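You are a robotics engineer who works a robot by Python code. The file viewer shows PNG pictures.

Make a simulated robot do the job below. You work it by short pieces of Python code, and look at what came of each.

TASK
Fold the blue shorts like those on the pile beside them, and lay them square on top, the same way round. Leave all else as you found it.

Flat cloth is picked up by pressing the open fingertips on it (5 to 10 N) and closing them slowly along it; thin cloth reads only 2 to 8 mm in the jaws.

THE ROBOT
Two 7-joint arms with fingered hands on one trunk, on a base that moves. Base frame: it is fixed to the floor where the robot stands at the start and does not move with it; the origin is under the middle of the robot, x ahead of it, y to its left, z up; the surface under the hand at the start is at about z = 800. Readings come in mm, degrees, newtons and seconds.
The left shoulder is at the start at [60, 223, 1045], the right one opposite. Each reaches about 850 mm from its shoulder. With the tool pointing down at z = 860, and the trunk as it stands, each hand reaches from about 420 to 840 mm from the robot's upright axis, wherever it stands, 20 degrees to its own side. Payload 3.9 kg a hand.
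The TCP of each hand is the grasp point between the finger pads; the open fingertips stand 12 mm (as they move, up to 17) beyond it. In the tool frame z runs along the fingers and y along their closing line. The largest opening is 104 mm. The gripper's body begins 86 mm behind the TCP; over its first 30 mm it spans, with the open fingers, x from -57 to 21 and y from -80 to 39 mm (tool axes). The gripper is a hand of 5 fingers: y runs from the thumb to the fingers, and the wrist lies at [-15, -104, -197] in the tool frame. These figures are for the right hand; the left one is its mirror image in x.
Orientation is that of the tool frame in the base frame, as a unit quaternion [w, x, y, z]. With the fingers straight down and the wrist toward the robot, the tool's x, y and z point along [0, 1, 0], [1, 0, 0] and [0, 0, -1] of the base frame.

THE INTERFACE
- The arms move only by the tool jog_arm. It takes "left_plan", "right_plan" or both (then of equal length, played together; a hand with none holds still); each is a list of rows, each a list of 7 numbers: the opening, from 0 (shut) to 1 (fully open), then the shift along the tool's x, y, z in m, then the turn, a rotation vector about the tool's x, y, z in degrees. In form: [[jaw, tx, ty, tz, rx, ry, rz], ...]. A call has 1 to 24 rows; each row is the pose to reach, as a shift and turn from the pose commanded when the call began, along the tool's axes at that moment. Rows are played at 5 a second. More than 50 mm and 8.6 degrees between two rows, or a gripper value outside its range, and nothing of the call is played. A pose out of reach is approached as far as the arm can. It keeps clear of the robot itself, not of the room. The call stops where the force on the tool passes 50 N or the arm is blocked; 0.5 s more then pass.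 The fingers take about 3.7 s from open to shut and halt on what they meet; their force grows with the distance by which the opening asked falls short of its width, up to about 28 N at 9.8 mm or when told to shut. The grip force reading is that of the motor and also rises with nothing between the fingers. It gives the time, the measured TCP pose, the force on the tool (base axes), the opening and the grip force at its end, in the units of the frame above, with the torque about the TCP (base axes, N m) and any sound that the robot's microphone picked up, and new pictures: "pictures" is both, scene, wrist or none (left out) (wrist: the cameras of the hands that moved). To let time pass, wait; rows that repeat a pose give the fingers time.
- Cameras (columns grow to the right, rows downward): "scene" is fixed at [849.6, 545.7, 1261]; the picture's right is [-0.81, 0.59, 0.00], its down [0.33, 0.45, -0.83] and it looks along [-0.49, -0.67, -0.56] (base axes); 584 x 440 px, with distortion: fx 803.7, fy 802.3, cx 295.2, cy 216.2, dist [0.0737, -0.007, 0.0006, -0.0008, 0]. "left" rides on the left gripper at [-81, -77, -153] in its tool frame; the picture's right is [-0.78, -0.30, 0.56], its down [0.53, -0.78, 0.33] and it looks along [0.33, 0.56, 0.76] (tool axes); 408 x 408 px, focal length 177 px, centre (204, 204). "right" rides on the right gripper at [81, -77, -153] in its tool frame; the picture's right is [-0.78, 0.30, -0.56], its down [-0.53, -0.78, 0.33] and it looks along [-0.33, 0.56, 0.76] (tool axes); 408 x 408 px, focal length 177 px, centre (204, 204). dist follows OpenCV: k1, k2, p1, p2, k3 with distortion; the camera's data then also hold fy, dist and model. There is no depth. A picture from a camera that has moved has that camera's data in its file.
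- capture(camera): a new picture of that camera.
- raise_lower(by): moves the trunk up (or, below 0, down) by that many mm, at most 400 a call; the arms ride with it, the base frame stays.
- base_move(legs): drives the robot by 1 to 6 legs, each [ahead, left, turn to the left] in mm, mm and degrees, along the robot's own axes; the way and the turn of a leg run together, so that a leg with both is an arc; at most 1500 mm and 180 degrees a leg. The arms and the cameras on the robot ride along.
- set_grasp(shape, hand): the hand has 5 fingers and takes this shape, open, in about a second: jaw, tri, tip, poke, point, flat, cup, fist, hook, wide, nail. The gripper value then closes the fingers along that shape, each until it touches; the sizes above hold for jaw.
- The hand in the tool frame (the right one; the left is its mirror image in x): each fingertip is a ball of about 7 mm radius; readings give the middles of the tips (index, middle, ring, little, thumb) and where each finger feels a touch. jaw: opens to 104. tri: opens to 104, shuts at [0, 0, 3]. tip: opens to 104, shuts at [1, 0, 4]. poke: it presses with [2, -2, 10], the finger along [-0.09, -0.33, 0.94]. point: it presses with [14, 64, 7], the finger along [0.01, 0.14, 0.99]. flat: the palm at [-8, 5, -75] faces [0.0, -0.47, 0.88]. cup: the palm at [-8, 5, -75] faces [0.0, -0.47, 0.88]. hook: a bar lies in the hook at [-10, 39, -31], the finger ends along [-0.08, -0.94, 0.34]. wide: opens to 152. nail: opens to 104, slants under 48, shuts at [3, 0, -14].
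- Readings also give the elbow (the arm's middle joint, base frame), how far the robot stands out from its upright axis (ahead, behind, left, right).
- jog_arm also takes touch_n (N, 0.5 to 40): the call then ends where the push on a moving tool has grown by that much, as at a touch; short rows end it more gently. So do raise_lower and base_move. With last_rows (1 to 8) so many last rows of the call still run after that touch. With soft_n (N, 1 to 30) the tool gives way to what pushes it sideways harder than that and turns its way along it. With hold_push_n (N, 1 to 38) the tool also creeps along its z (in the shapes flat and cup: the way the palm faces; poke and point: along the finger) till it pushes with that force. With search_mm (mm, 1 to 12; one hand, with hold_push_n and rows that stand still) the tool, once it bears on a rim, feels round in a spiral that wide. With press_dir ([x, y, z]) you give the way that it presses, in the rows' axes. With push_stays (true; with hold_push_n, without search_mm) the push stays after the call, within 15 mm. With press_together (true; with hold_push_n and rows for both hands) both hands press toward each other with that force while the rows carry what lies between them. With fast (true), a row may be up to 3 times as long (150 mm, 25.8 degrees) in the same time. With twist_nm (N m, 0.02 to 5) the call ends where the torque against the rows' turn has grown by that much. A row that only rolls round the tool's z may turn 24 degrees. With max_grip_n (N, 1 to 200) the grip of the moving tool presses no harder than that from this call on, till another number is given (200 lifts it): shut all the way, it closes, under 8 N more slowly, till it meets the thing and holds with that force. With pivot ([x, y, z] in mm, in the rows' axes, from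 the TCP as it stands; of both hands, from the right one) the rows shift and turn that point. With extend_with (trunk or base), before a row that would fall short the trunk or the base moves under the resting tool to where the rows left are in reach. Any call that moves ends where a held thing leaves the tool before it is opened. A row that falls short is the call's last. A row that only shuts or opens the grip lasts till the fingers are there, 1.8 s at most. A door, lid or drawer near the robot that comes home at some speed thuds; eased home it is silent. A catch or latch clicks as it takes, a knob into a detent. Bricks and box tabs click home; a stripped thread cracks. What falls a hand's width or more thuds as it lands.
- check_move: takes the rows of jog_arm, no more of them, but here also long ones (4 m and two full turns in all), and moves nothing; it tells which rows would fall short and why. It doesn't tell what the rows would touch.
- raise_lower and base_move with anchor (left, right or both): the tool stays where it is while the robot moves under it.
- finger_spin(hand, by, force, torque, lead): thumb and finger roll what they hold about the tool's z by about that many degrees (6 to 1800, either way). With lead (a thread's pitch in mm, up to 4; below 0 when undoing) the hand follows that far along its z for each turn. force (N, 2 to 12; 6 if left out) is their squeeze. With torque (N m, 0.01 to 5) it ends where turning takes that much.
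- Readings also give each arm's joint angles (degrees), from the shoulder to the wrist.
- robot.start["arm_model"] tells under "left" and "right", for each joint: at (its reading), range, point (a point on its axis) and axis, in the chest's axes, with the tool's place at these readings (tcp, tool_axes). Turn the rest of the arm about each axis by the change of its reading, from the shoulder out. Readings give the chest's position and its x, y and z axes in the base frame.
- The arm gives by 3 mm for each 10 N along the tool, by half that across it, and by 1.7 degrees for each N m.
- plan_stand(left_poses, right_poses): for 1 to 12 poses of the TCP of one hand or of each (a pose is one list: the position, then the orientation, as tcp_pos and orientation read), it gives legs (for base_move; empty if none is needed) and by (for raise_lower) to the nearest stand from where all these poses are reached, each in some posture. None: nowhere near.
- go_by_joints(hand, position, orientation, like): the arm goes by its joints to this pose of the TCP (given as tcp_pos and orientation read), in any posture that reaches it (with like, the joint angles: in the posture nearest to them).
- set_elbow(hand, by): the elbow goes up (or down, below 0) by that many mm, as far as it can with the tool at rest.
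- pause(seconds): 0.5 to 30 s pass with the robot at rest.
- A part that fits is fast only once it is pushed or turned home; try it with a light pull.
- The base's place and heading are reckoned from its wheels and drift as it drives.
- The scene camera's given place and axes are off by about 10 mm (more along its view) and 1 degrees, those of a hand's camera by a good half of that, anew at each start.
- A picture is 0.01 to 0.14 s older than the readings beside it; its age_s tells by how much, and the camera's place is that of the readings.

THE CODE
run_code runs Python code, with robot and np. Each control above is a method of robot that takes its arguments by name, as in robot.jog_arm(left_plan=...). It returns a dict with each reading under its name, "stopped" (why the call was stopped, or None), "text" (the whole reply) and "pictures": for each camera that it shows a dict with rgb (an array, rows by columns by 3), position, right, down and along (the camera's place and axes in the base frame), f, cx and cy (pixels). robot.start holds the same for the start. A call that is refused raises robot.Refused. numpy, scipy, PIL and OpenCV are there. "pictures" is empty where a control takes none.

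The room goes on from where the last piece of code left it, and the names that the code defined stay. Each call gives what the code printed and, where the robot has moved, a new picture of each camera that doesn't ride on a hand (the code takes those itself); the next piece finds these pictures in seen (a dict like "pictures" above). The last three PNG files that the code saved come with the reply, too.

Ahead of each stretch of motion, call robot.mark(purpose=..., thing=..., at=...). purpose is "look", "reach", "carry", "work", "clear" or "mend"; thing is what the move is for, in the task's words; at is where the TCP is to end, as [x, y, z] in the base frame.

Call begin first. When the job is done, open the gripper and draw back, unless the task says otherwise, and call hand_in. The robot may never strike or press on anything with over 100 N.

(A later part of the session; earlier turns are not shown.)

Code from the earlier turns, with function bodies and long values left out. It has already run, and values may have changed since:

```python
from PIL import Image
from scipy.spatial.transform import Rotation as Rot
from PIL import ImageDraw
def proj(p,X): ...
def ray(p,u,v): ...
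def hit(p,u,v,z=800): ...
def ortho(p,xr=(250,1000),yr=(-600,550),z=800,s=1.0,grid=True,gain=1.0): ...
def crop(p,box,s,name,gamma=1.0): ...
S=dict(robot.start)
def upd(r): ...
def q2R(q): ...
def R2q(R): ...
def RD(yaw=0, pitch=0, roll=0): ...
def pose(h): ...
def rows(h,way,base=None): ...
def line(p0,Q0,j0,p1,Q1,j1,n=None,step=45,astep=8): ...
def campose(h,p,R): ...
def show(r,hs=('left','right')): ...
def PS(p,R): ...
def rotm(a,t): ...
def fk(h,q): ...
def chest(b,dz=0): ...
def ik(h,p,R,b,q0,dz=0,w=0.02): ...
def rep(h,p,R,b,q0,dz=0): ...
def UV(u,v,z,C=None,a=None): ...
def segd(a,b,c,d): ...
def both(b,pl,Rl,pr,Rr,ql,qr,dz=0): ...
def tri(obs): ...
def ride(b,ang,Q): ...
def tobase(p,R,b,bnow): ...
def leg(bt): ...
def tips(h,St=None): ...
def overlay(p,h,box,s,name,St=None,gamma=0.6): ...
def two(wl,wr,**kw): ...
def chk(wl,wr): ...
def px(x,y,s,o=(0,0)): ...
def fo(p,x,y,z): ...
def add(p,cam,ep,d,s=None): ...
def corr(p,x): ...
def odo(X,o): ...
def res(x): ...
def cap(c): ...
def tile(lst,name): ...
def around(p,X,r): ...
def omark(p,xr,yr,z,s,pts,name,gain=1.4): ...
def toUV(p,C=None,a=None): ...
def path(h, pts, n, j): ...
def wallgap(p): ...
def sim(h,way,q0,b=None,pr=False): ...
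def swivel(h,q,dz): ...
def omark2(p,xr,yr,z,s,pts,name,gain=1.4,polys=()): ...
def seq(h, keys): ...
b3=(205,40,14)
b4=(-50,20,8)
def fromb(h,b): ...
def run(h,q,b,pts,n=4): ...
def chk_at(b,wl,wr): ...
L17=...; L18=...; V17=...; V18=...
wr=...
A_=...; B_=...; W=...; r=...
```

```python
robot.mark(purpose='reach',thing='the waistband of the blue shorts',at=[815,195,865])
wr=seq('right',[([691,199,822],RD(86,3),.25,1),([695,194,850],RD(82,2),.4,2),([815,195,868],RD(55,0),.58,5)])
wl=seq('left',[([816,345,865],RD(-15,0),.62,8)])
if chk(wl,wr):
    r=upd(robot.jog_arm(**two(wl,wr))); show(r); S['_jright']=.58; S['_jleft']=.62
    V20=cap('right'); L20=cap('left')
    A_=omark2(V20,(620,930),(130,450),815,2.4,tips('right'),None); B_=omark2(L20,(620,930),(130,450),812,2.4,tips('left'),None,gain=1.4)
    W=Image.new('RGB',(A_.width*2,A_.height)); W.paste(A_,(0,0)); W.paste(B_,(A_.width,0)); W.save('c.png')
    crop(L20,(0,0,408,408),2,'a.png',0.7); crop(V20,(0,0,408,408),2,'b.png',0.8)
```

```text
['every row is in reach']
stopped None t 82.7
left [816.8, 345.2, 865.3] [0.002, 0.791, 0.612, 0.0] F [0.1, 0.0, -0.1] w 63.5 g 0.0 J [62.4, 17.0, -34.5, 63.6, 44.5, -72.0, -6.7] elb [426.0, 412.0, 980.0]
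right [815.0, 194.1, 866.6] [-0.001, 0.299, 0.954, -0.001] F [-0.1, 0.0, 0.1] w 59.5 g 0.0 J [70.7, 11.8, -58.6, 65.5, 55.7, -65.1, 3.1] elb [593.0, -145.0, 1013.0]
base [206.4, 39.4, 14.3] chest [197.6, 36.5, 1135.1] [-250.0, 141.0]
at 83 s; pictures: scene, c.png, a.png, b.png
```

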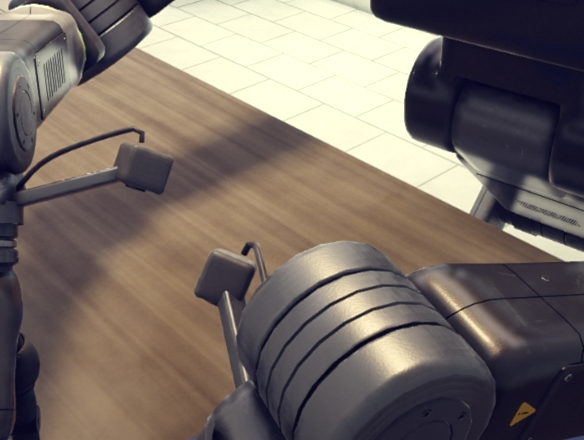

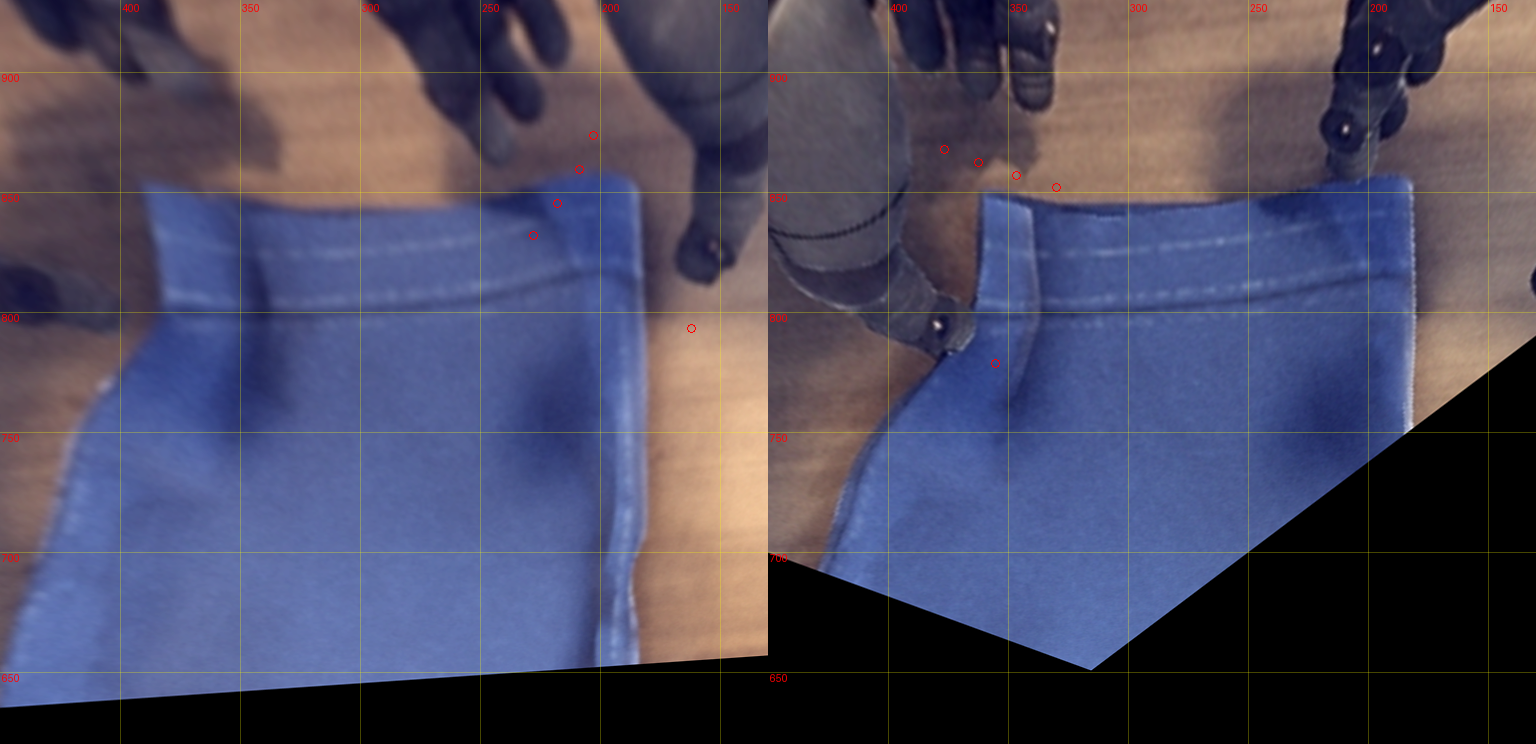

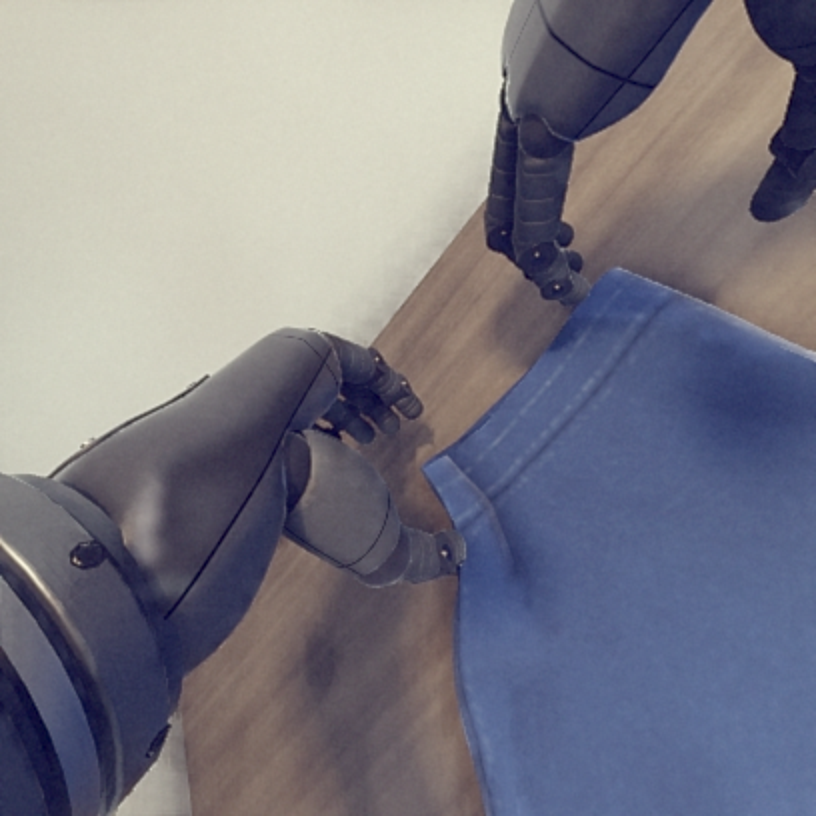

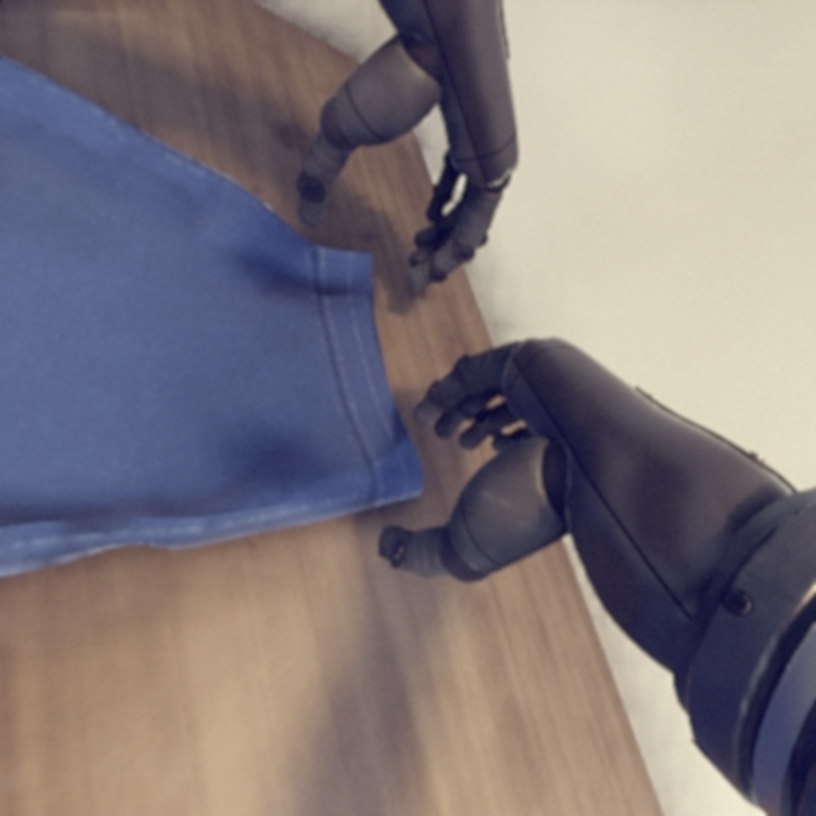

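```python
robot.mark(purpose='reach',thing='the waistband of the blue shorts',at=[821,205,816])
wr=seq('right',[([820,196,848],RD(70,2),.34,2),([820,196,816],RD(75,3),.32,3),([822,206,816],RD(75,1),0,7)])
wl=seq('left',[([817,333,862],RD(-7,-1),.62,2),([817,331,821],RD(-5,-1.5),.62,10)])
if chk(wl,wr):
    r=upd(robot.jog_arm(**two(wl,wr))); show(r); S['_jright']=0
    V21=cap('right'); L21=cap('left')
    crop(L21,(140,60,408,328),4,'a.png',0.7); crop(V21,(60,60,328,328),4,'b.png',0.8)
```

```text
['every row is in reach']
stopped None t 85.7
left [816.9, 330.9, 820.6] [-0.012, 0.739, 0.674, -0.008] F [-0.1, -0.1, 0.3] w 63.5 g 0.2 J [58.9, 14.2, -36.8, 63.2, 35.0, -69.4, 5.4] elb [424.0, 395.0, 961.0]
right [822.8, 206.4, 817.4] [0.004, 0.131, 0.991, 0.011] F [0.7, -0.2, 3.3] w 8.0 g 28.5 J [69.5, 5.8, -55.6, 47.0, 70.4, -60.3, -33.2] elb [586.0, -112.0, 1007.0]
base [206.4, 39.3, 14.3] chest [197.4, 36.5, 1135.1] [-250.0, 141.0]
at 86 s; pictures: scene, a.png, b.png
```

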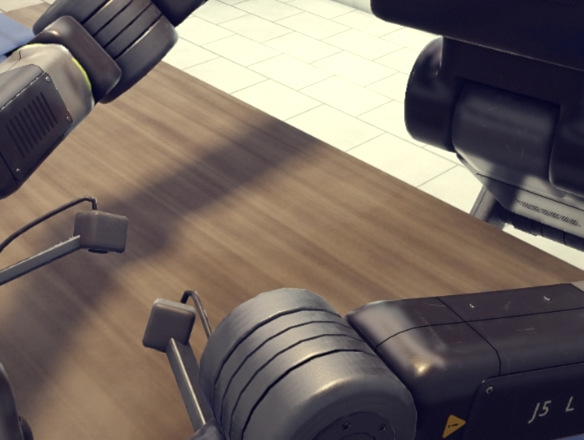

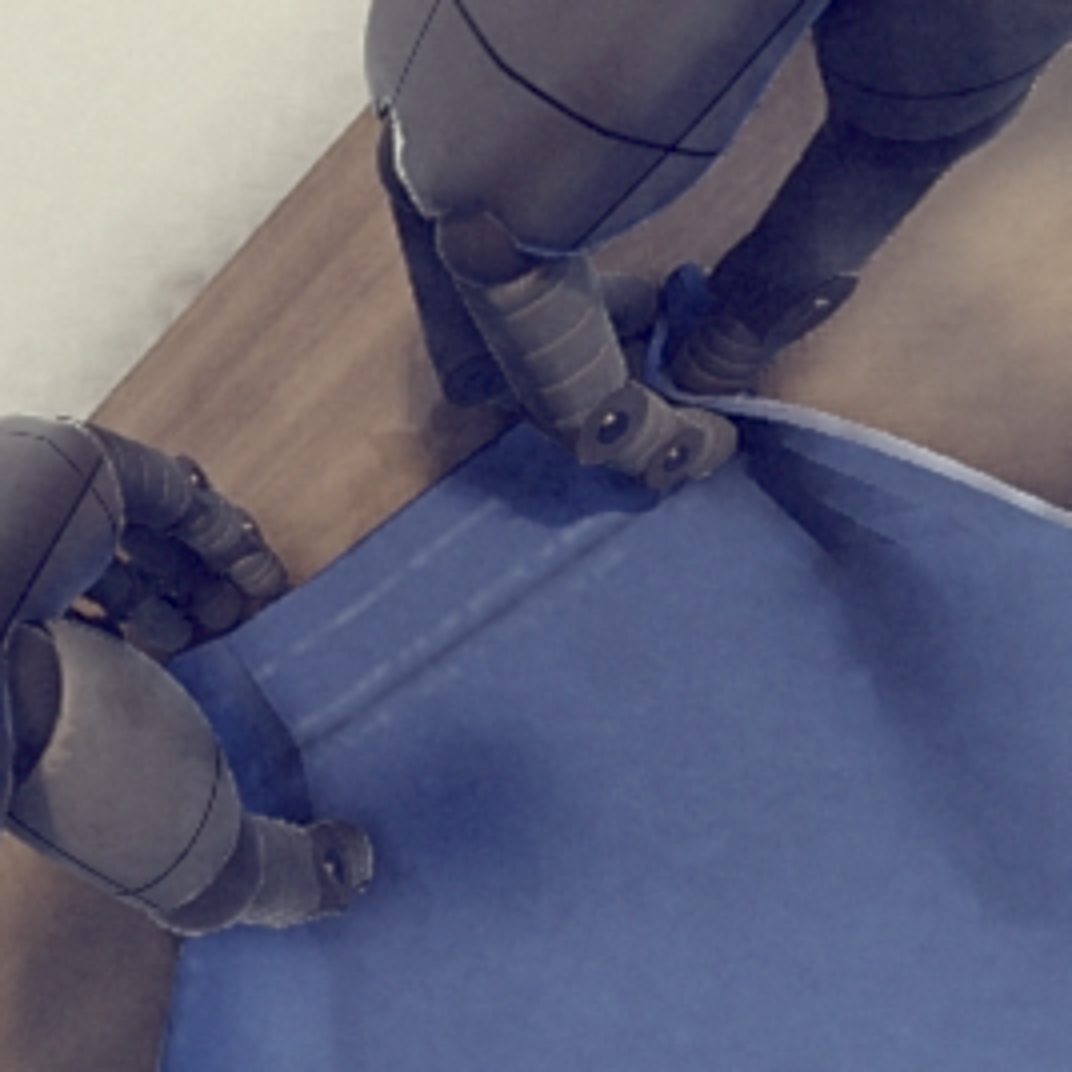

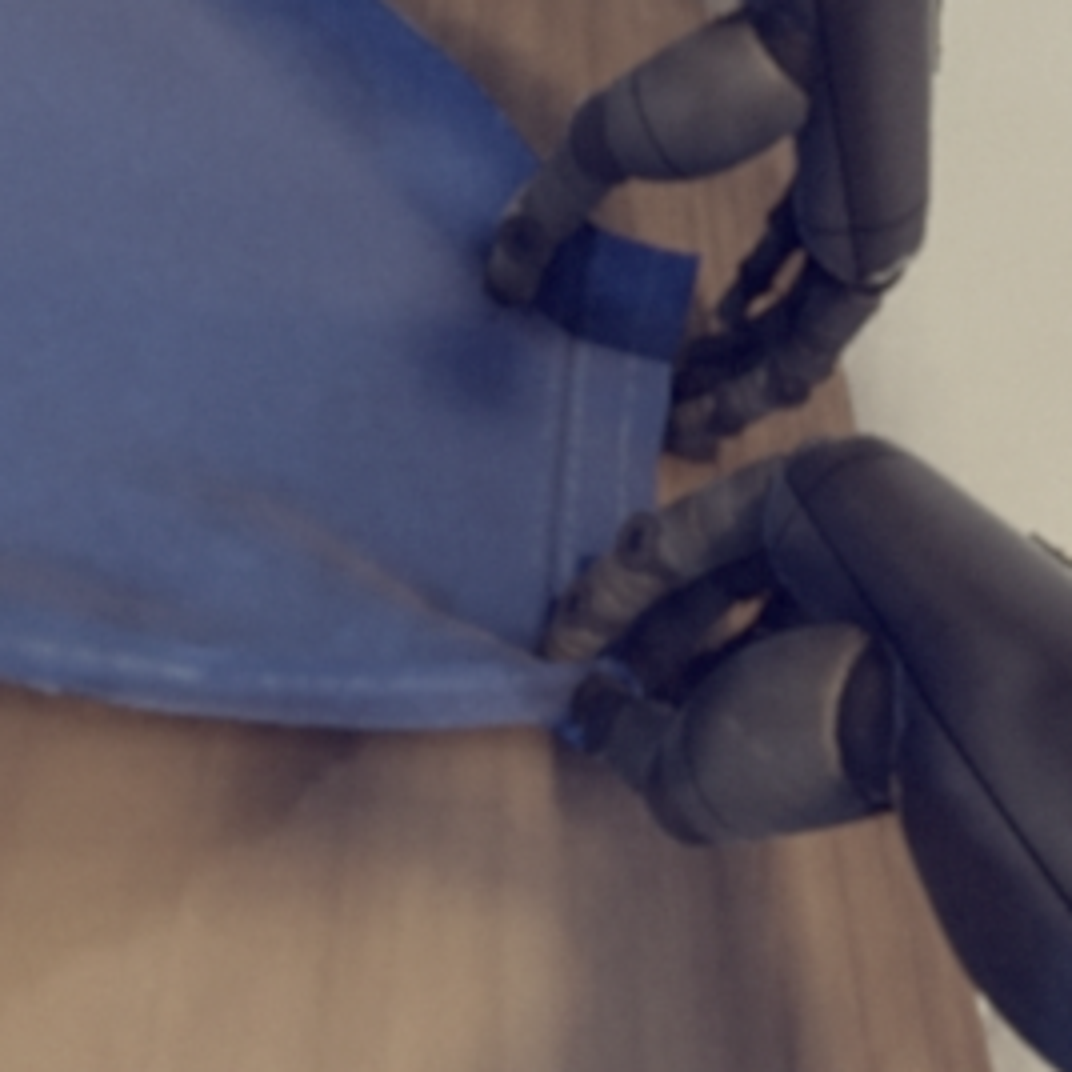

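```python
robot.mark(purpose='work',thing='pinch the waistband of the blue shorts',at=[783,334,813])
r=upd(robot.jog_arm(left_plan=[[.62,0,.001,.004,0,0,0]]*4,hold_push_n=6)); show(r,['left']); print(r.get('left_touch'),r['left_ft_torque'],tips('left'))
```

```text
stopped None t 87.1
left [817.6, 330.3, 812.8] [-0.011, 0.739, 0.674, -0.007] F [-0.1, -0.3, 6.8] w 63.8 g 0.0 J [58.5, 13.8, -36.9, 62.0, 34.7, -68.1, 5.0] elb [423.0, 393.0, 959.0]
base [206.4, 39.4, 14.3] chest [196.3, 36.1, 1135.2] [-250.0, 141.0]
[None, [7.2, 38.8, 11.9], None, None, None] [0.03, 0.14, 0.02] [[854.5 320.7 807.8]
 [857.1 337.9 807.9]
 [859.9 354.3 812.5]
 [863.  369.3 823.8]
 [778.  334.  810.6]]
at 87 s; pictures: scene
```

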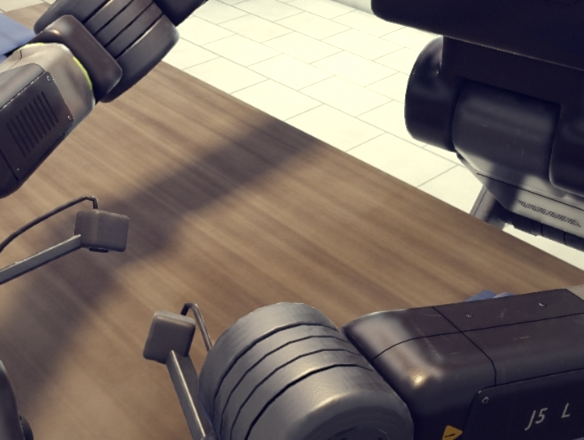

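```python
lp=[]; n=14
for i in range(1,n+1):
    t=i/n; lp.append([.62*(1-t),0,-.034*t,0,-1.0*t,0,0])
lp+=[lp[-1]]*2
r=upd(robot.jog_arm(left_plan=lp,hold_push_n=6)); show(r); print(r['left_fingertips'],r['left_ft_torque']); S['_jleft']=0
V22=cap('right'); L22=cap('left')
crop(L22,(140,60,408,328),4,'a.png',0.6); crop(V22,(100,60,300,260),5,'b.png',0.65)
```

```text
stopped None t 90.8
left [785.8, 331.9, 813.0] [0.002, 0.74, 0.673, -0.001] F [3.5, -2.7, 6.3] w 11.0 g 27.9 J [52.7, 18.6, -35.7, 74.3, 34.5, -70.4, 8.3] elb [393.0, 413.0, 937.0]
right [821.7, 207.3, 817.9] [0.004, 0.131, 0.991, 0.013] F [-0.4, 1.9, 3.3] w 4.0 g 28.0 J [69.5, 5.7, -55.6, 46.9, 70.5, -60.2, -33.3] elb [586.0, -111.0, 1007.0]
base [206.4, 39.3, 14.3] chest [196.6, 36.0, 1135.2] [-250.0, 141.0]
[[-3.9, 15.2, 3.5], [10.8, 13.1, 4.0], [28.0, 8.7, 0.3], [42.9, 10.3, -12.1], [-1.7, -2.1, -0.6]] [-0.02, -0.04, -0.01]
at 91 s; pictures: scene, a.png, b.png
```

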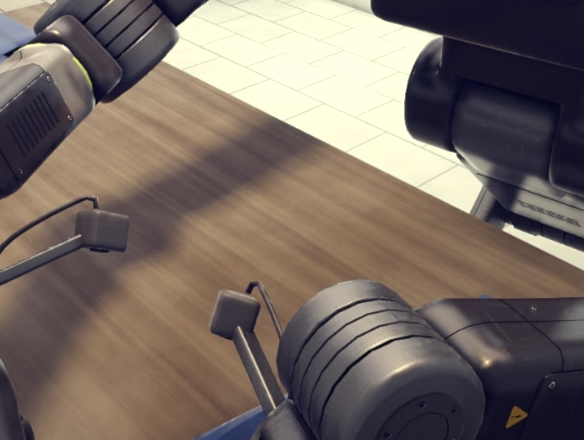

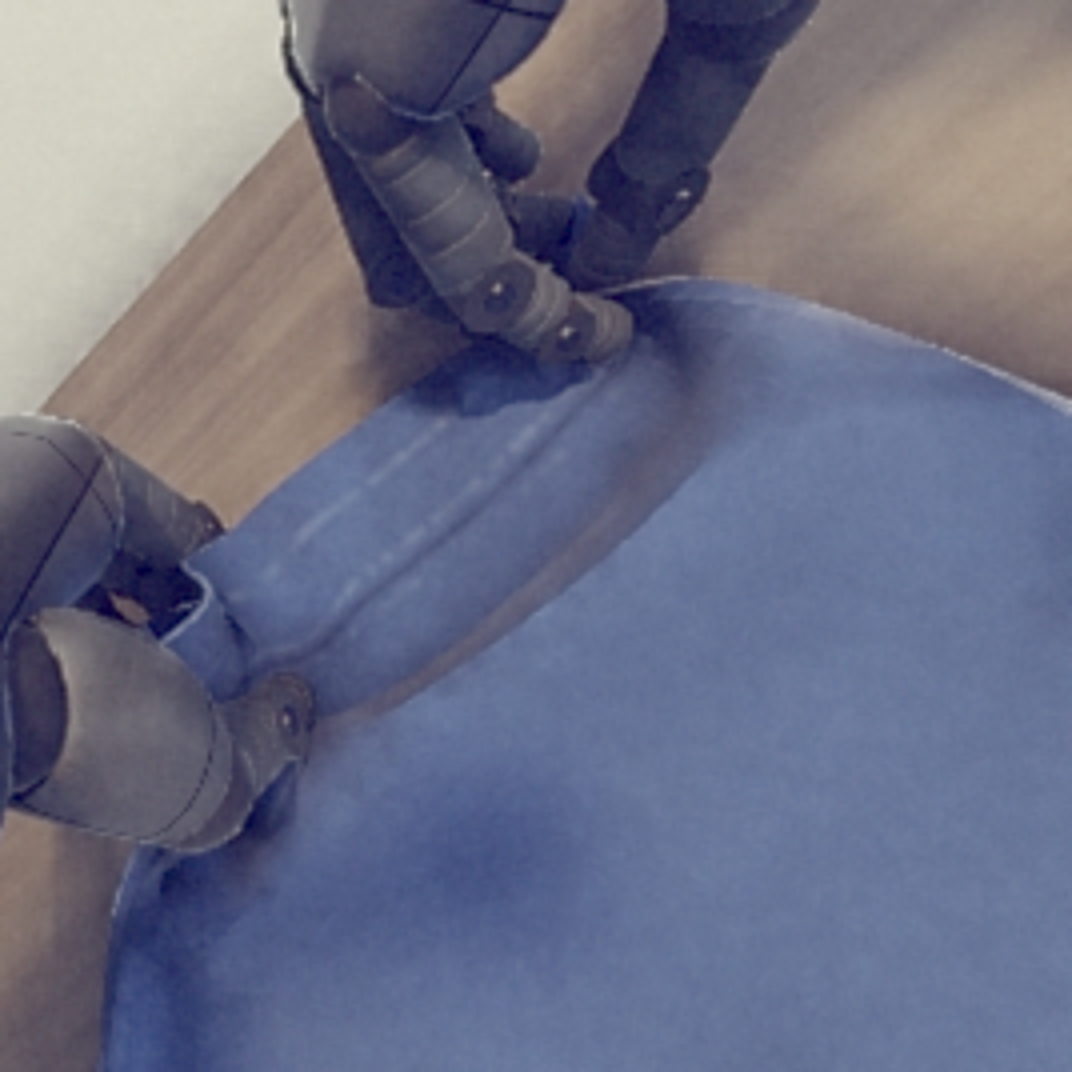

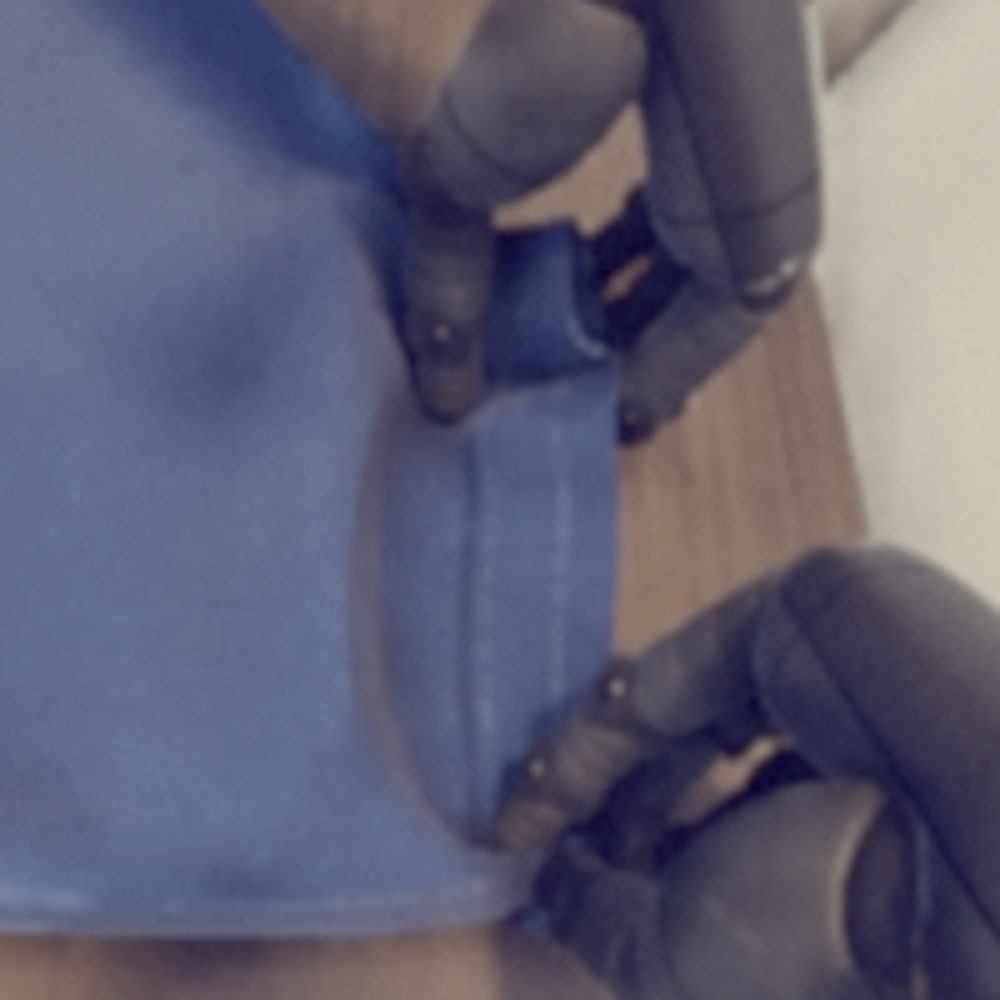

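```python
def TY(th,R): return Rot.from_euler('z',5,degrees=True)*Rot.from_euler('y',-th,degrees=True)*Rot.from_euler('z',-5,degrees=True)*R
robot.mark(purpose='work',thing='fold the waist of the blue shorts over the legs',at=[738,325,915])
wl=path('left',[([775,326,850],RD(-6,1)),([738,324,915],RD(-7,3))],8,0)
wr=path('right',[([808,209,858],TY(1,RD(74,0))),([763,208,934],TY(4,RD(70,0)))],8,0)
if chk(wl,wr):
    r=upd(robot.jog_arm(**two(wl,wr))); show(r)
    V23=cap('right'); L23=cap('left')
    crop(L23,(0,0,408,408),3,'a.png',0.6); crop(V23,(0,0,408,408),3,'b.png',0.7)
```

```text
['every row is in reach']
stopped None t 93.6
left [736.8, 324.6, 910.6] [0.011, 0.748, 0.664, 0.015] F [0.2, -0.4, -0.3] w 6.0 g 27.9 J [54.0, 24.1, -32.2, 94.8, 37.8, -85.9, 14.2] elb [382.0, 442.0, 950.0]
right [763.4, 208.3, 932.4] [0.03, 0.172, 0.985, 0.004] F [-0.3, 0.6, -0.7] w 3.8 g 28.4 J [74.4, 13.7, -57.8, 77.2, 62.4, -72.1, -3.9] elb [601.0, -154.0, 1033.0]
base [206.4, 39.4, 14.3] chest [197.3, 36.8, 1134.7] [-250.0, 141.0]
at 94 s; pictures: scene, a.png, b.png
```

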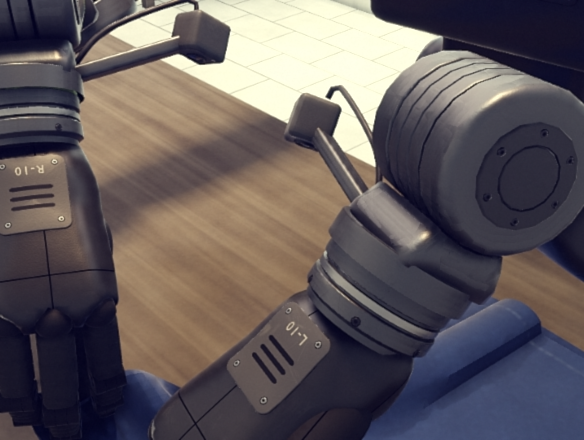

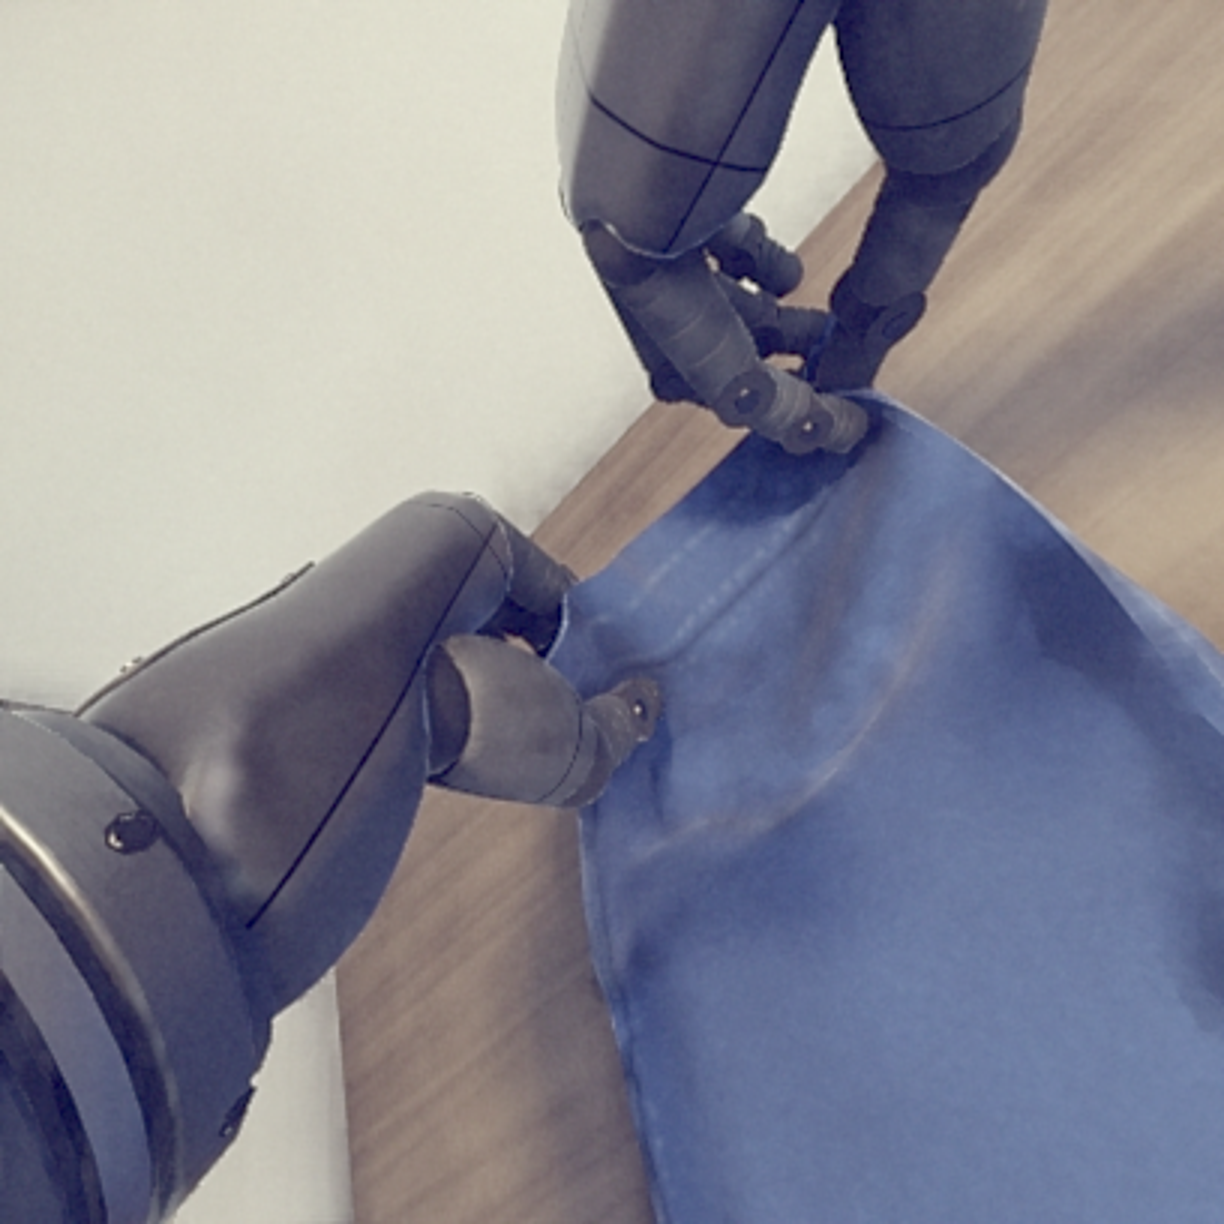

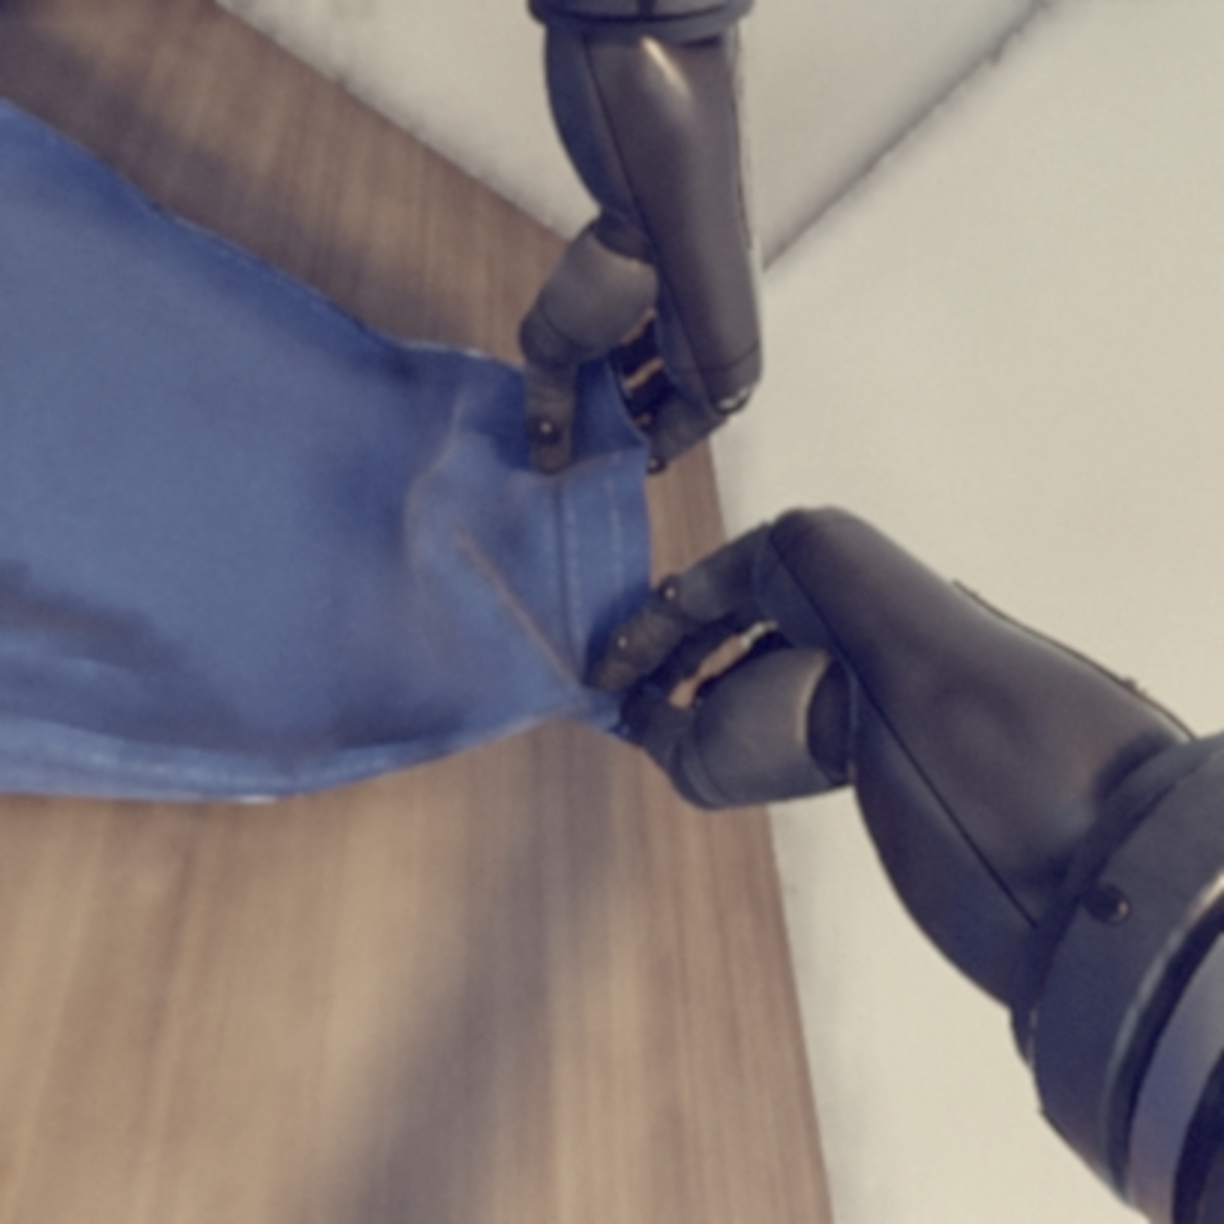

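```python
old=np.array([[700,422,803],[750,402,803],[800,366,805],[848,363,805],[843,300,803],[848,184,805],[700,183,803]])
W=Image.new('RGB',(1632,816))
for i,p in enumerate((L23,V23)):
    im=Image.fromarray((255*(p['rgb']/255.)**.7).astype('u1')).resize((816,816),Image.BICUBIC); ImageDraw.Draw(im).line([tuple(x) for x in proj(p,old)[0]*2],fill='red'); W.paste(im,(816*i,0))
W.save('a.png')
```

```text
at 94 s; pictures: a.png
```

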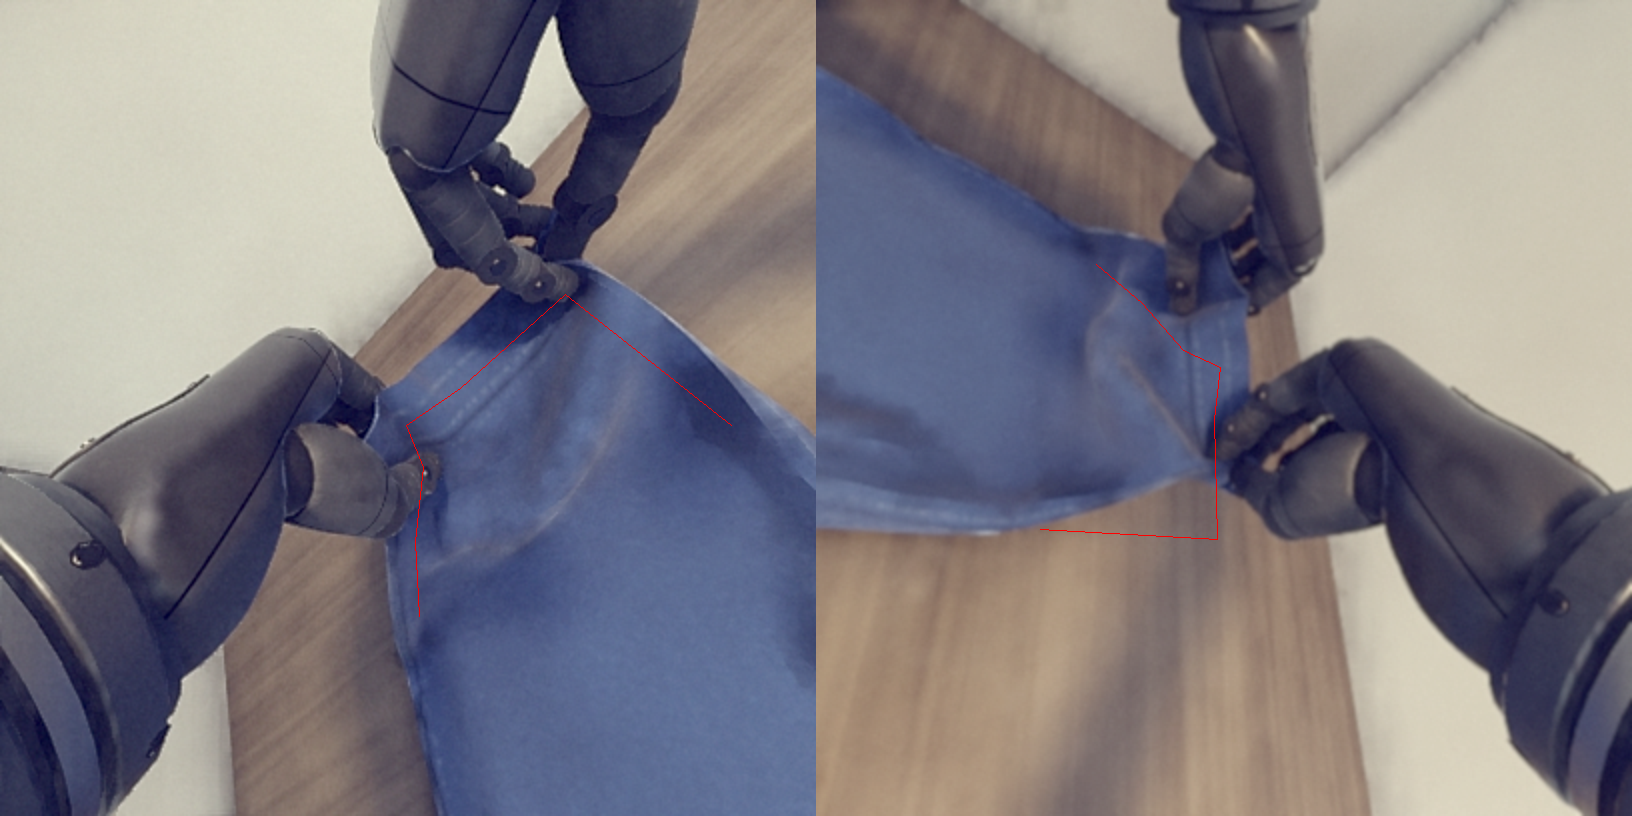

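```python
robot.mark(purpose='work',thing='fold the waist of the blue shorts over the legs',at=[598,318,988])
wl=path('left',[([672,322,968],RD(-8,6)),([598,318,988],RD(-9,9))],8,0)
wr=path('right',[([684,206,997],TY(7,RD(66,0))),([598,203,1018],TY(10,RD(62,0)))],8,0)
print([round(wallgap(e)) for q,e,w in sim('left',wl,S['left_joint angles'])])
if chk(wl,wr):
    r=upd(robot.jog_arm(**two(wl,wr))); show(r)
    V24=cap('right'); L24=cap('left')
    crop(L24,(0,0,408,408),2,'a.png',0.6); crop(V24,(0,0,408,408),2,'b.png',0.7); crop(cap('scene'),(200,100,584,440),3,'c.png',0.6)
```

```text
[206, 199, 191, 182, 175, 167, 161, 157]
['every row is in reach']
stopped None t 95.9
left [597.5, 318.2, 986.9] [0.061, 0.758, 0.647, 0.052] F [0.6, -0.2, -0.5] w 6.0 g 27.9 J [45.1, 36.4, -19.5, 129.9, 48.1, -98.5, 24.8] elb [315.0, 491.0, 943.0]
right [597.6, 204.3, 1017.0] [0.084, 0.244, 0.966, 0.028] F [0.2, 0.3, -0.6] w 2.0 g 28.0 J [78.5, 13.3, -60.2, 116.2, 50.0, -93.7, 36.4] elb [607.0, -150.0, 1055.0]
base [206.4, 39.3, 14.3] chest [195.8, 37.0, 1135.2] [-250.0, 141.0]
at 97 s; pictures: scene, a.png, b.png, c.png
```

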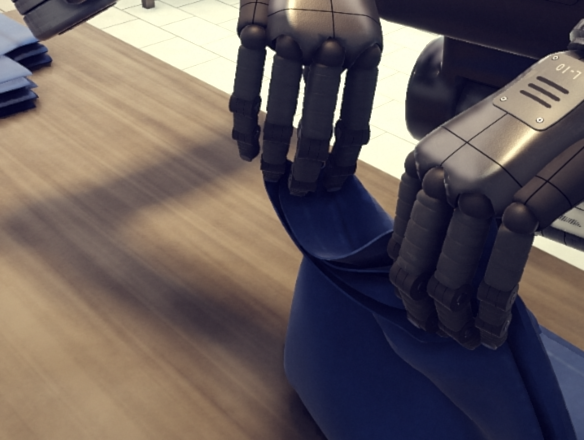

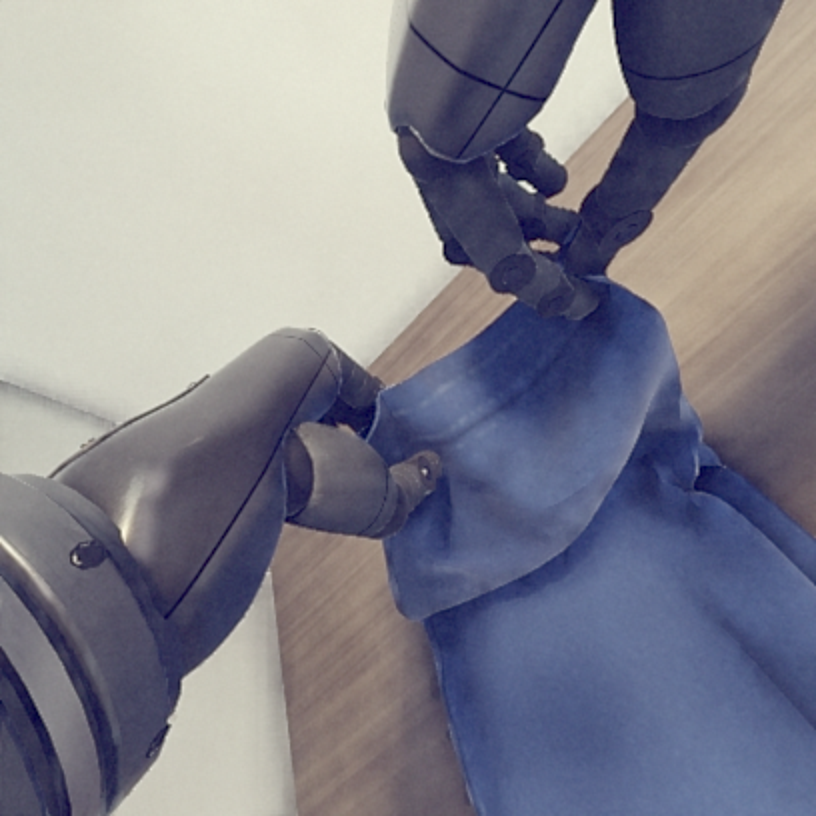

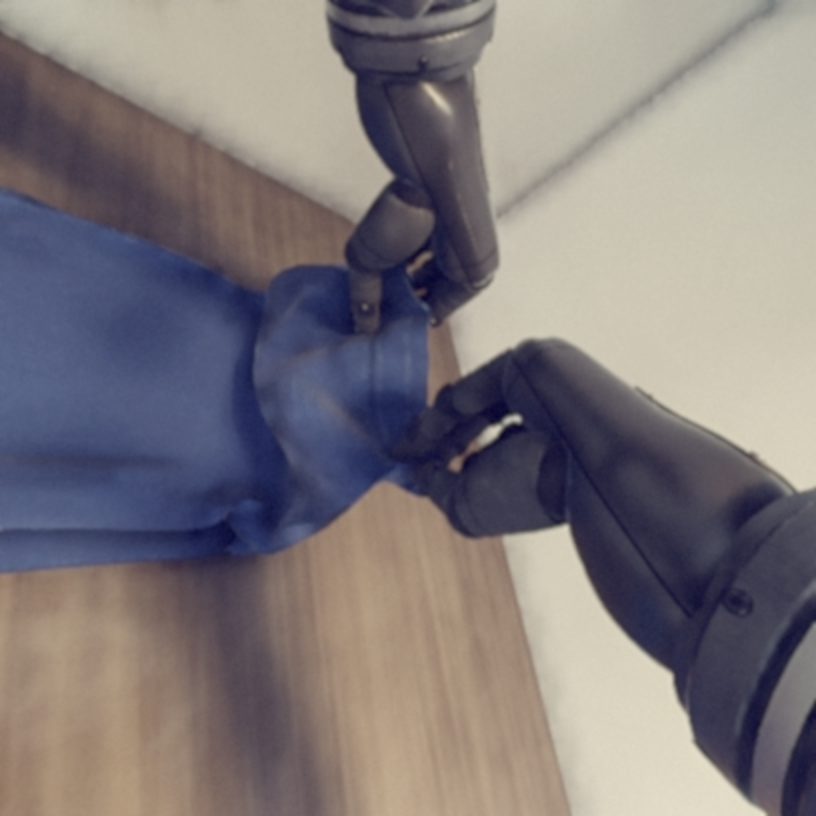

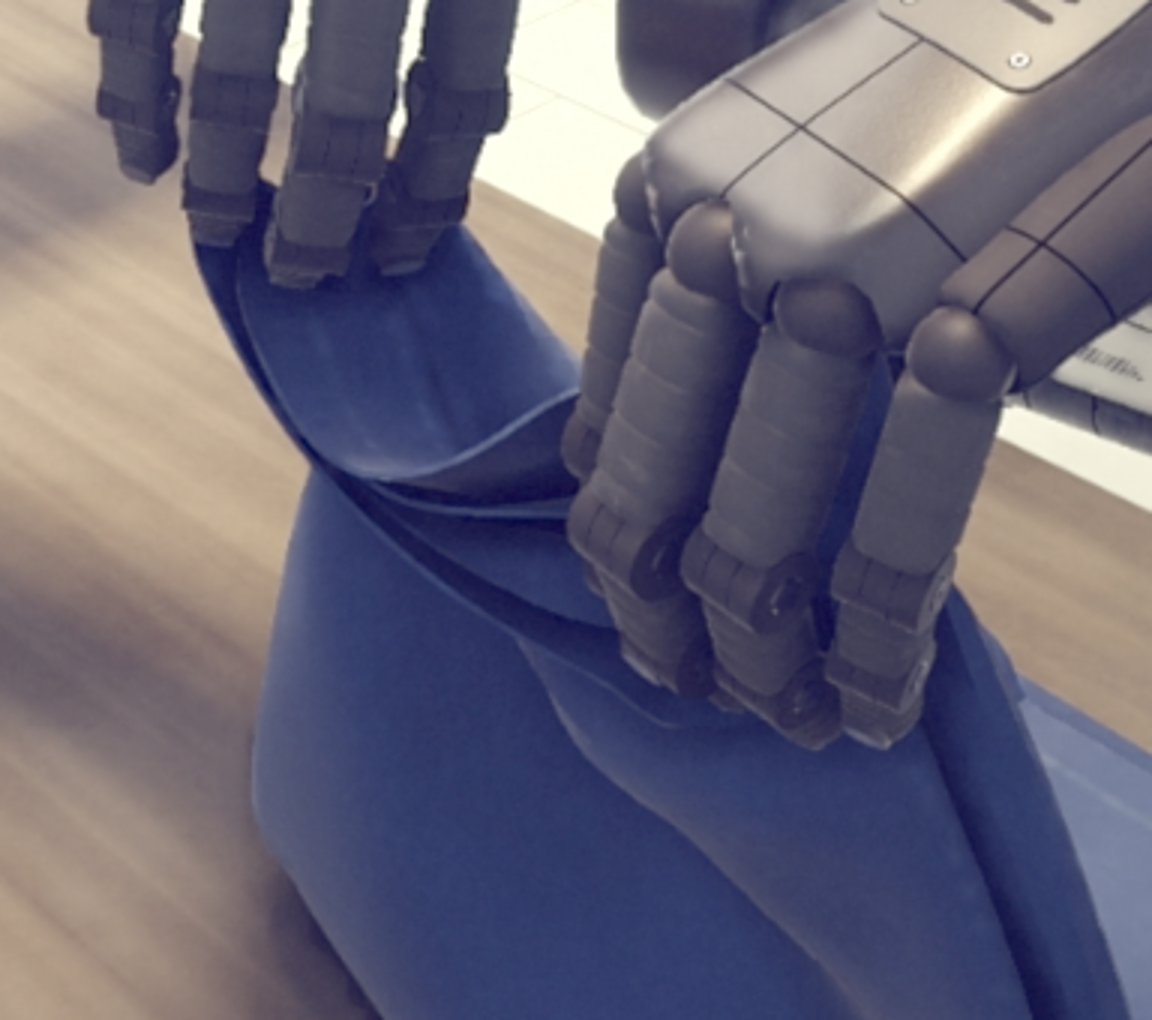

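```python
robot.mark(purpose='work',thing='fold the waist of the blue shorts over the legs',at=[598,318,988])
r=upd(robot.base_move(legs=[leg(b4)],anchor='both')); show(r)
V25=cap('right'); L25=cap('left')
crop(L25,(0,0,408,408),2,'a.png',0.6); crop(V25,(0,0,408,408),2,'b.png',0.7)
```

```text
stopped None t 102.6
left [602.9, 319.5, 986.2] [0.064, 0.758, 0.647, 0.054] F [0.6, 0.0, -0.4] w 6.0 g 28.6 J [67.2, 22.6, -27.8, 73.3, 40.2, -77.2, 3.4] elb [212.0, 399.0, 1010.0]
right [602.9, 205.5, 1016.5] [0.084, 0.245, 0.965, 0.028] F [-0.1, 0.4, -0.6] w 1.8 g 27.9 J [88.9, -5.1, -54.8, 43.5, 60.7, -66.1, -14.9] elb [329.0, -107.0, 1114.0]
base [-46.2, 20.5, 8.3] chest [-53.6, 19.0, 1135.2] [-250.0, 141.0]
at 103 s; pictures: scene, a.png, b.png
```

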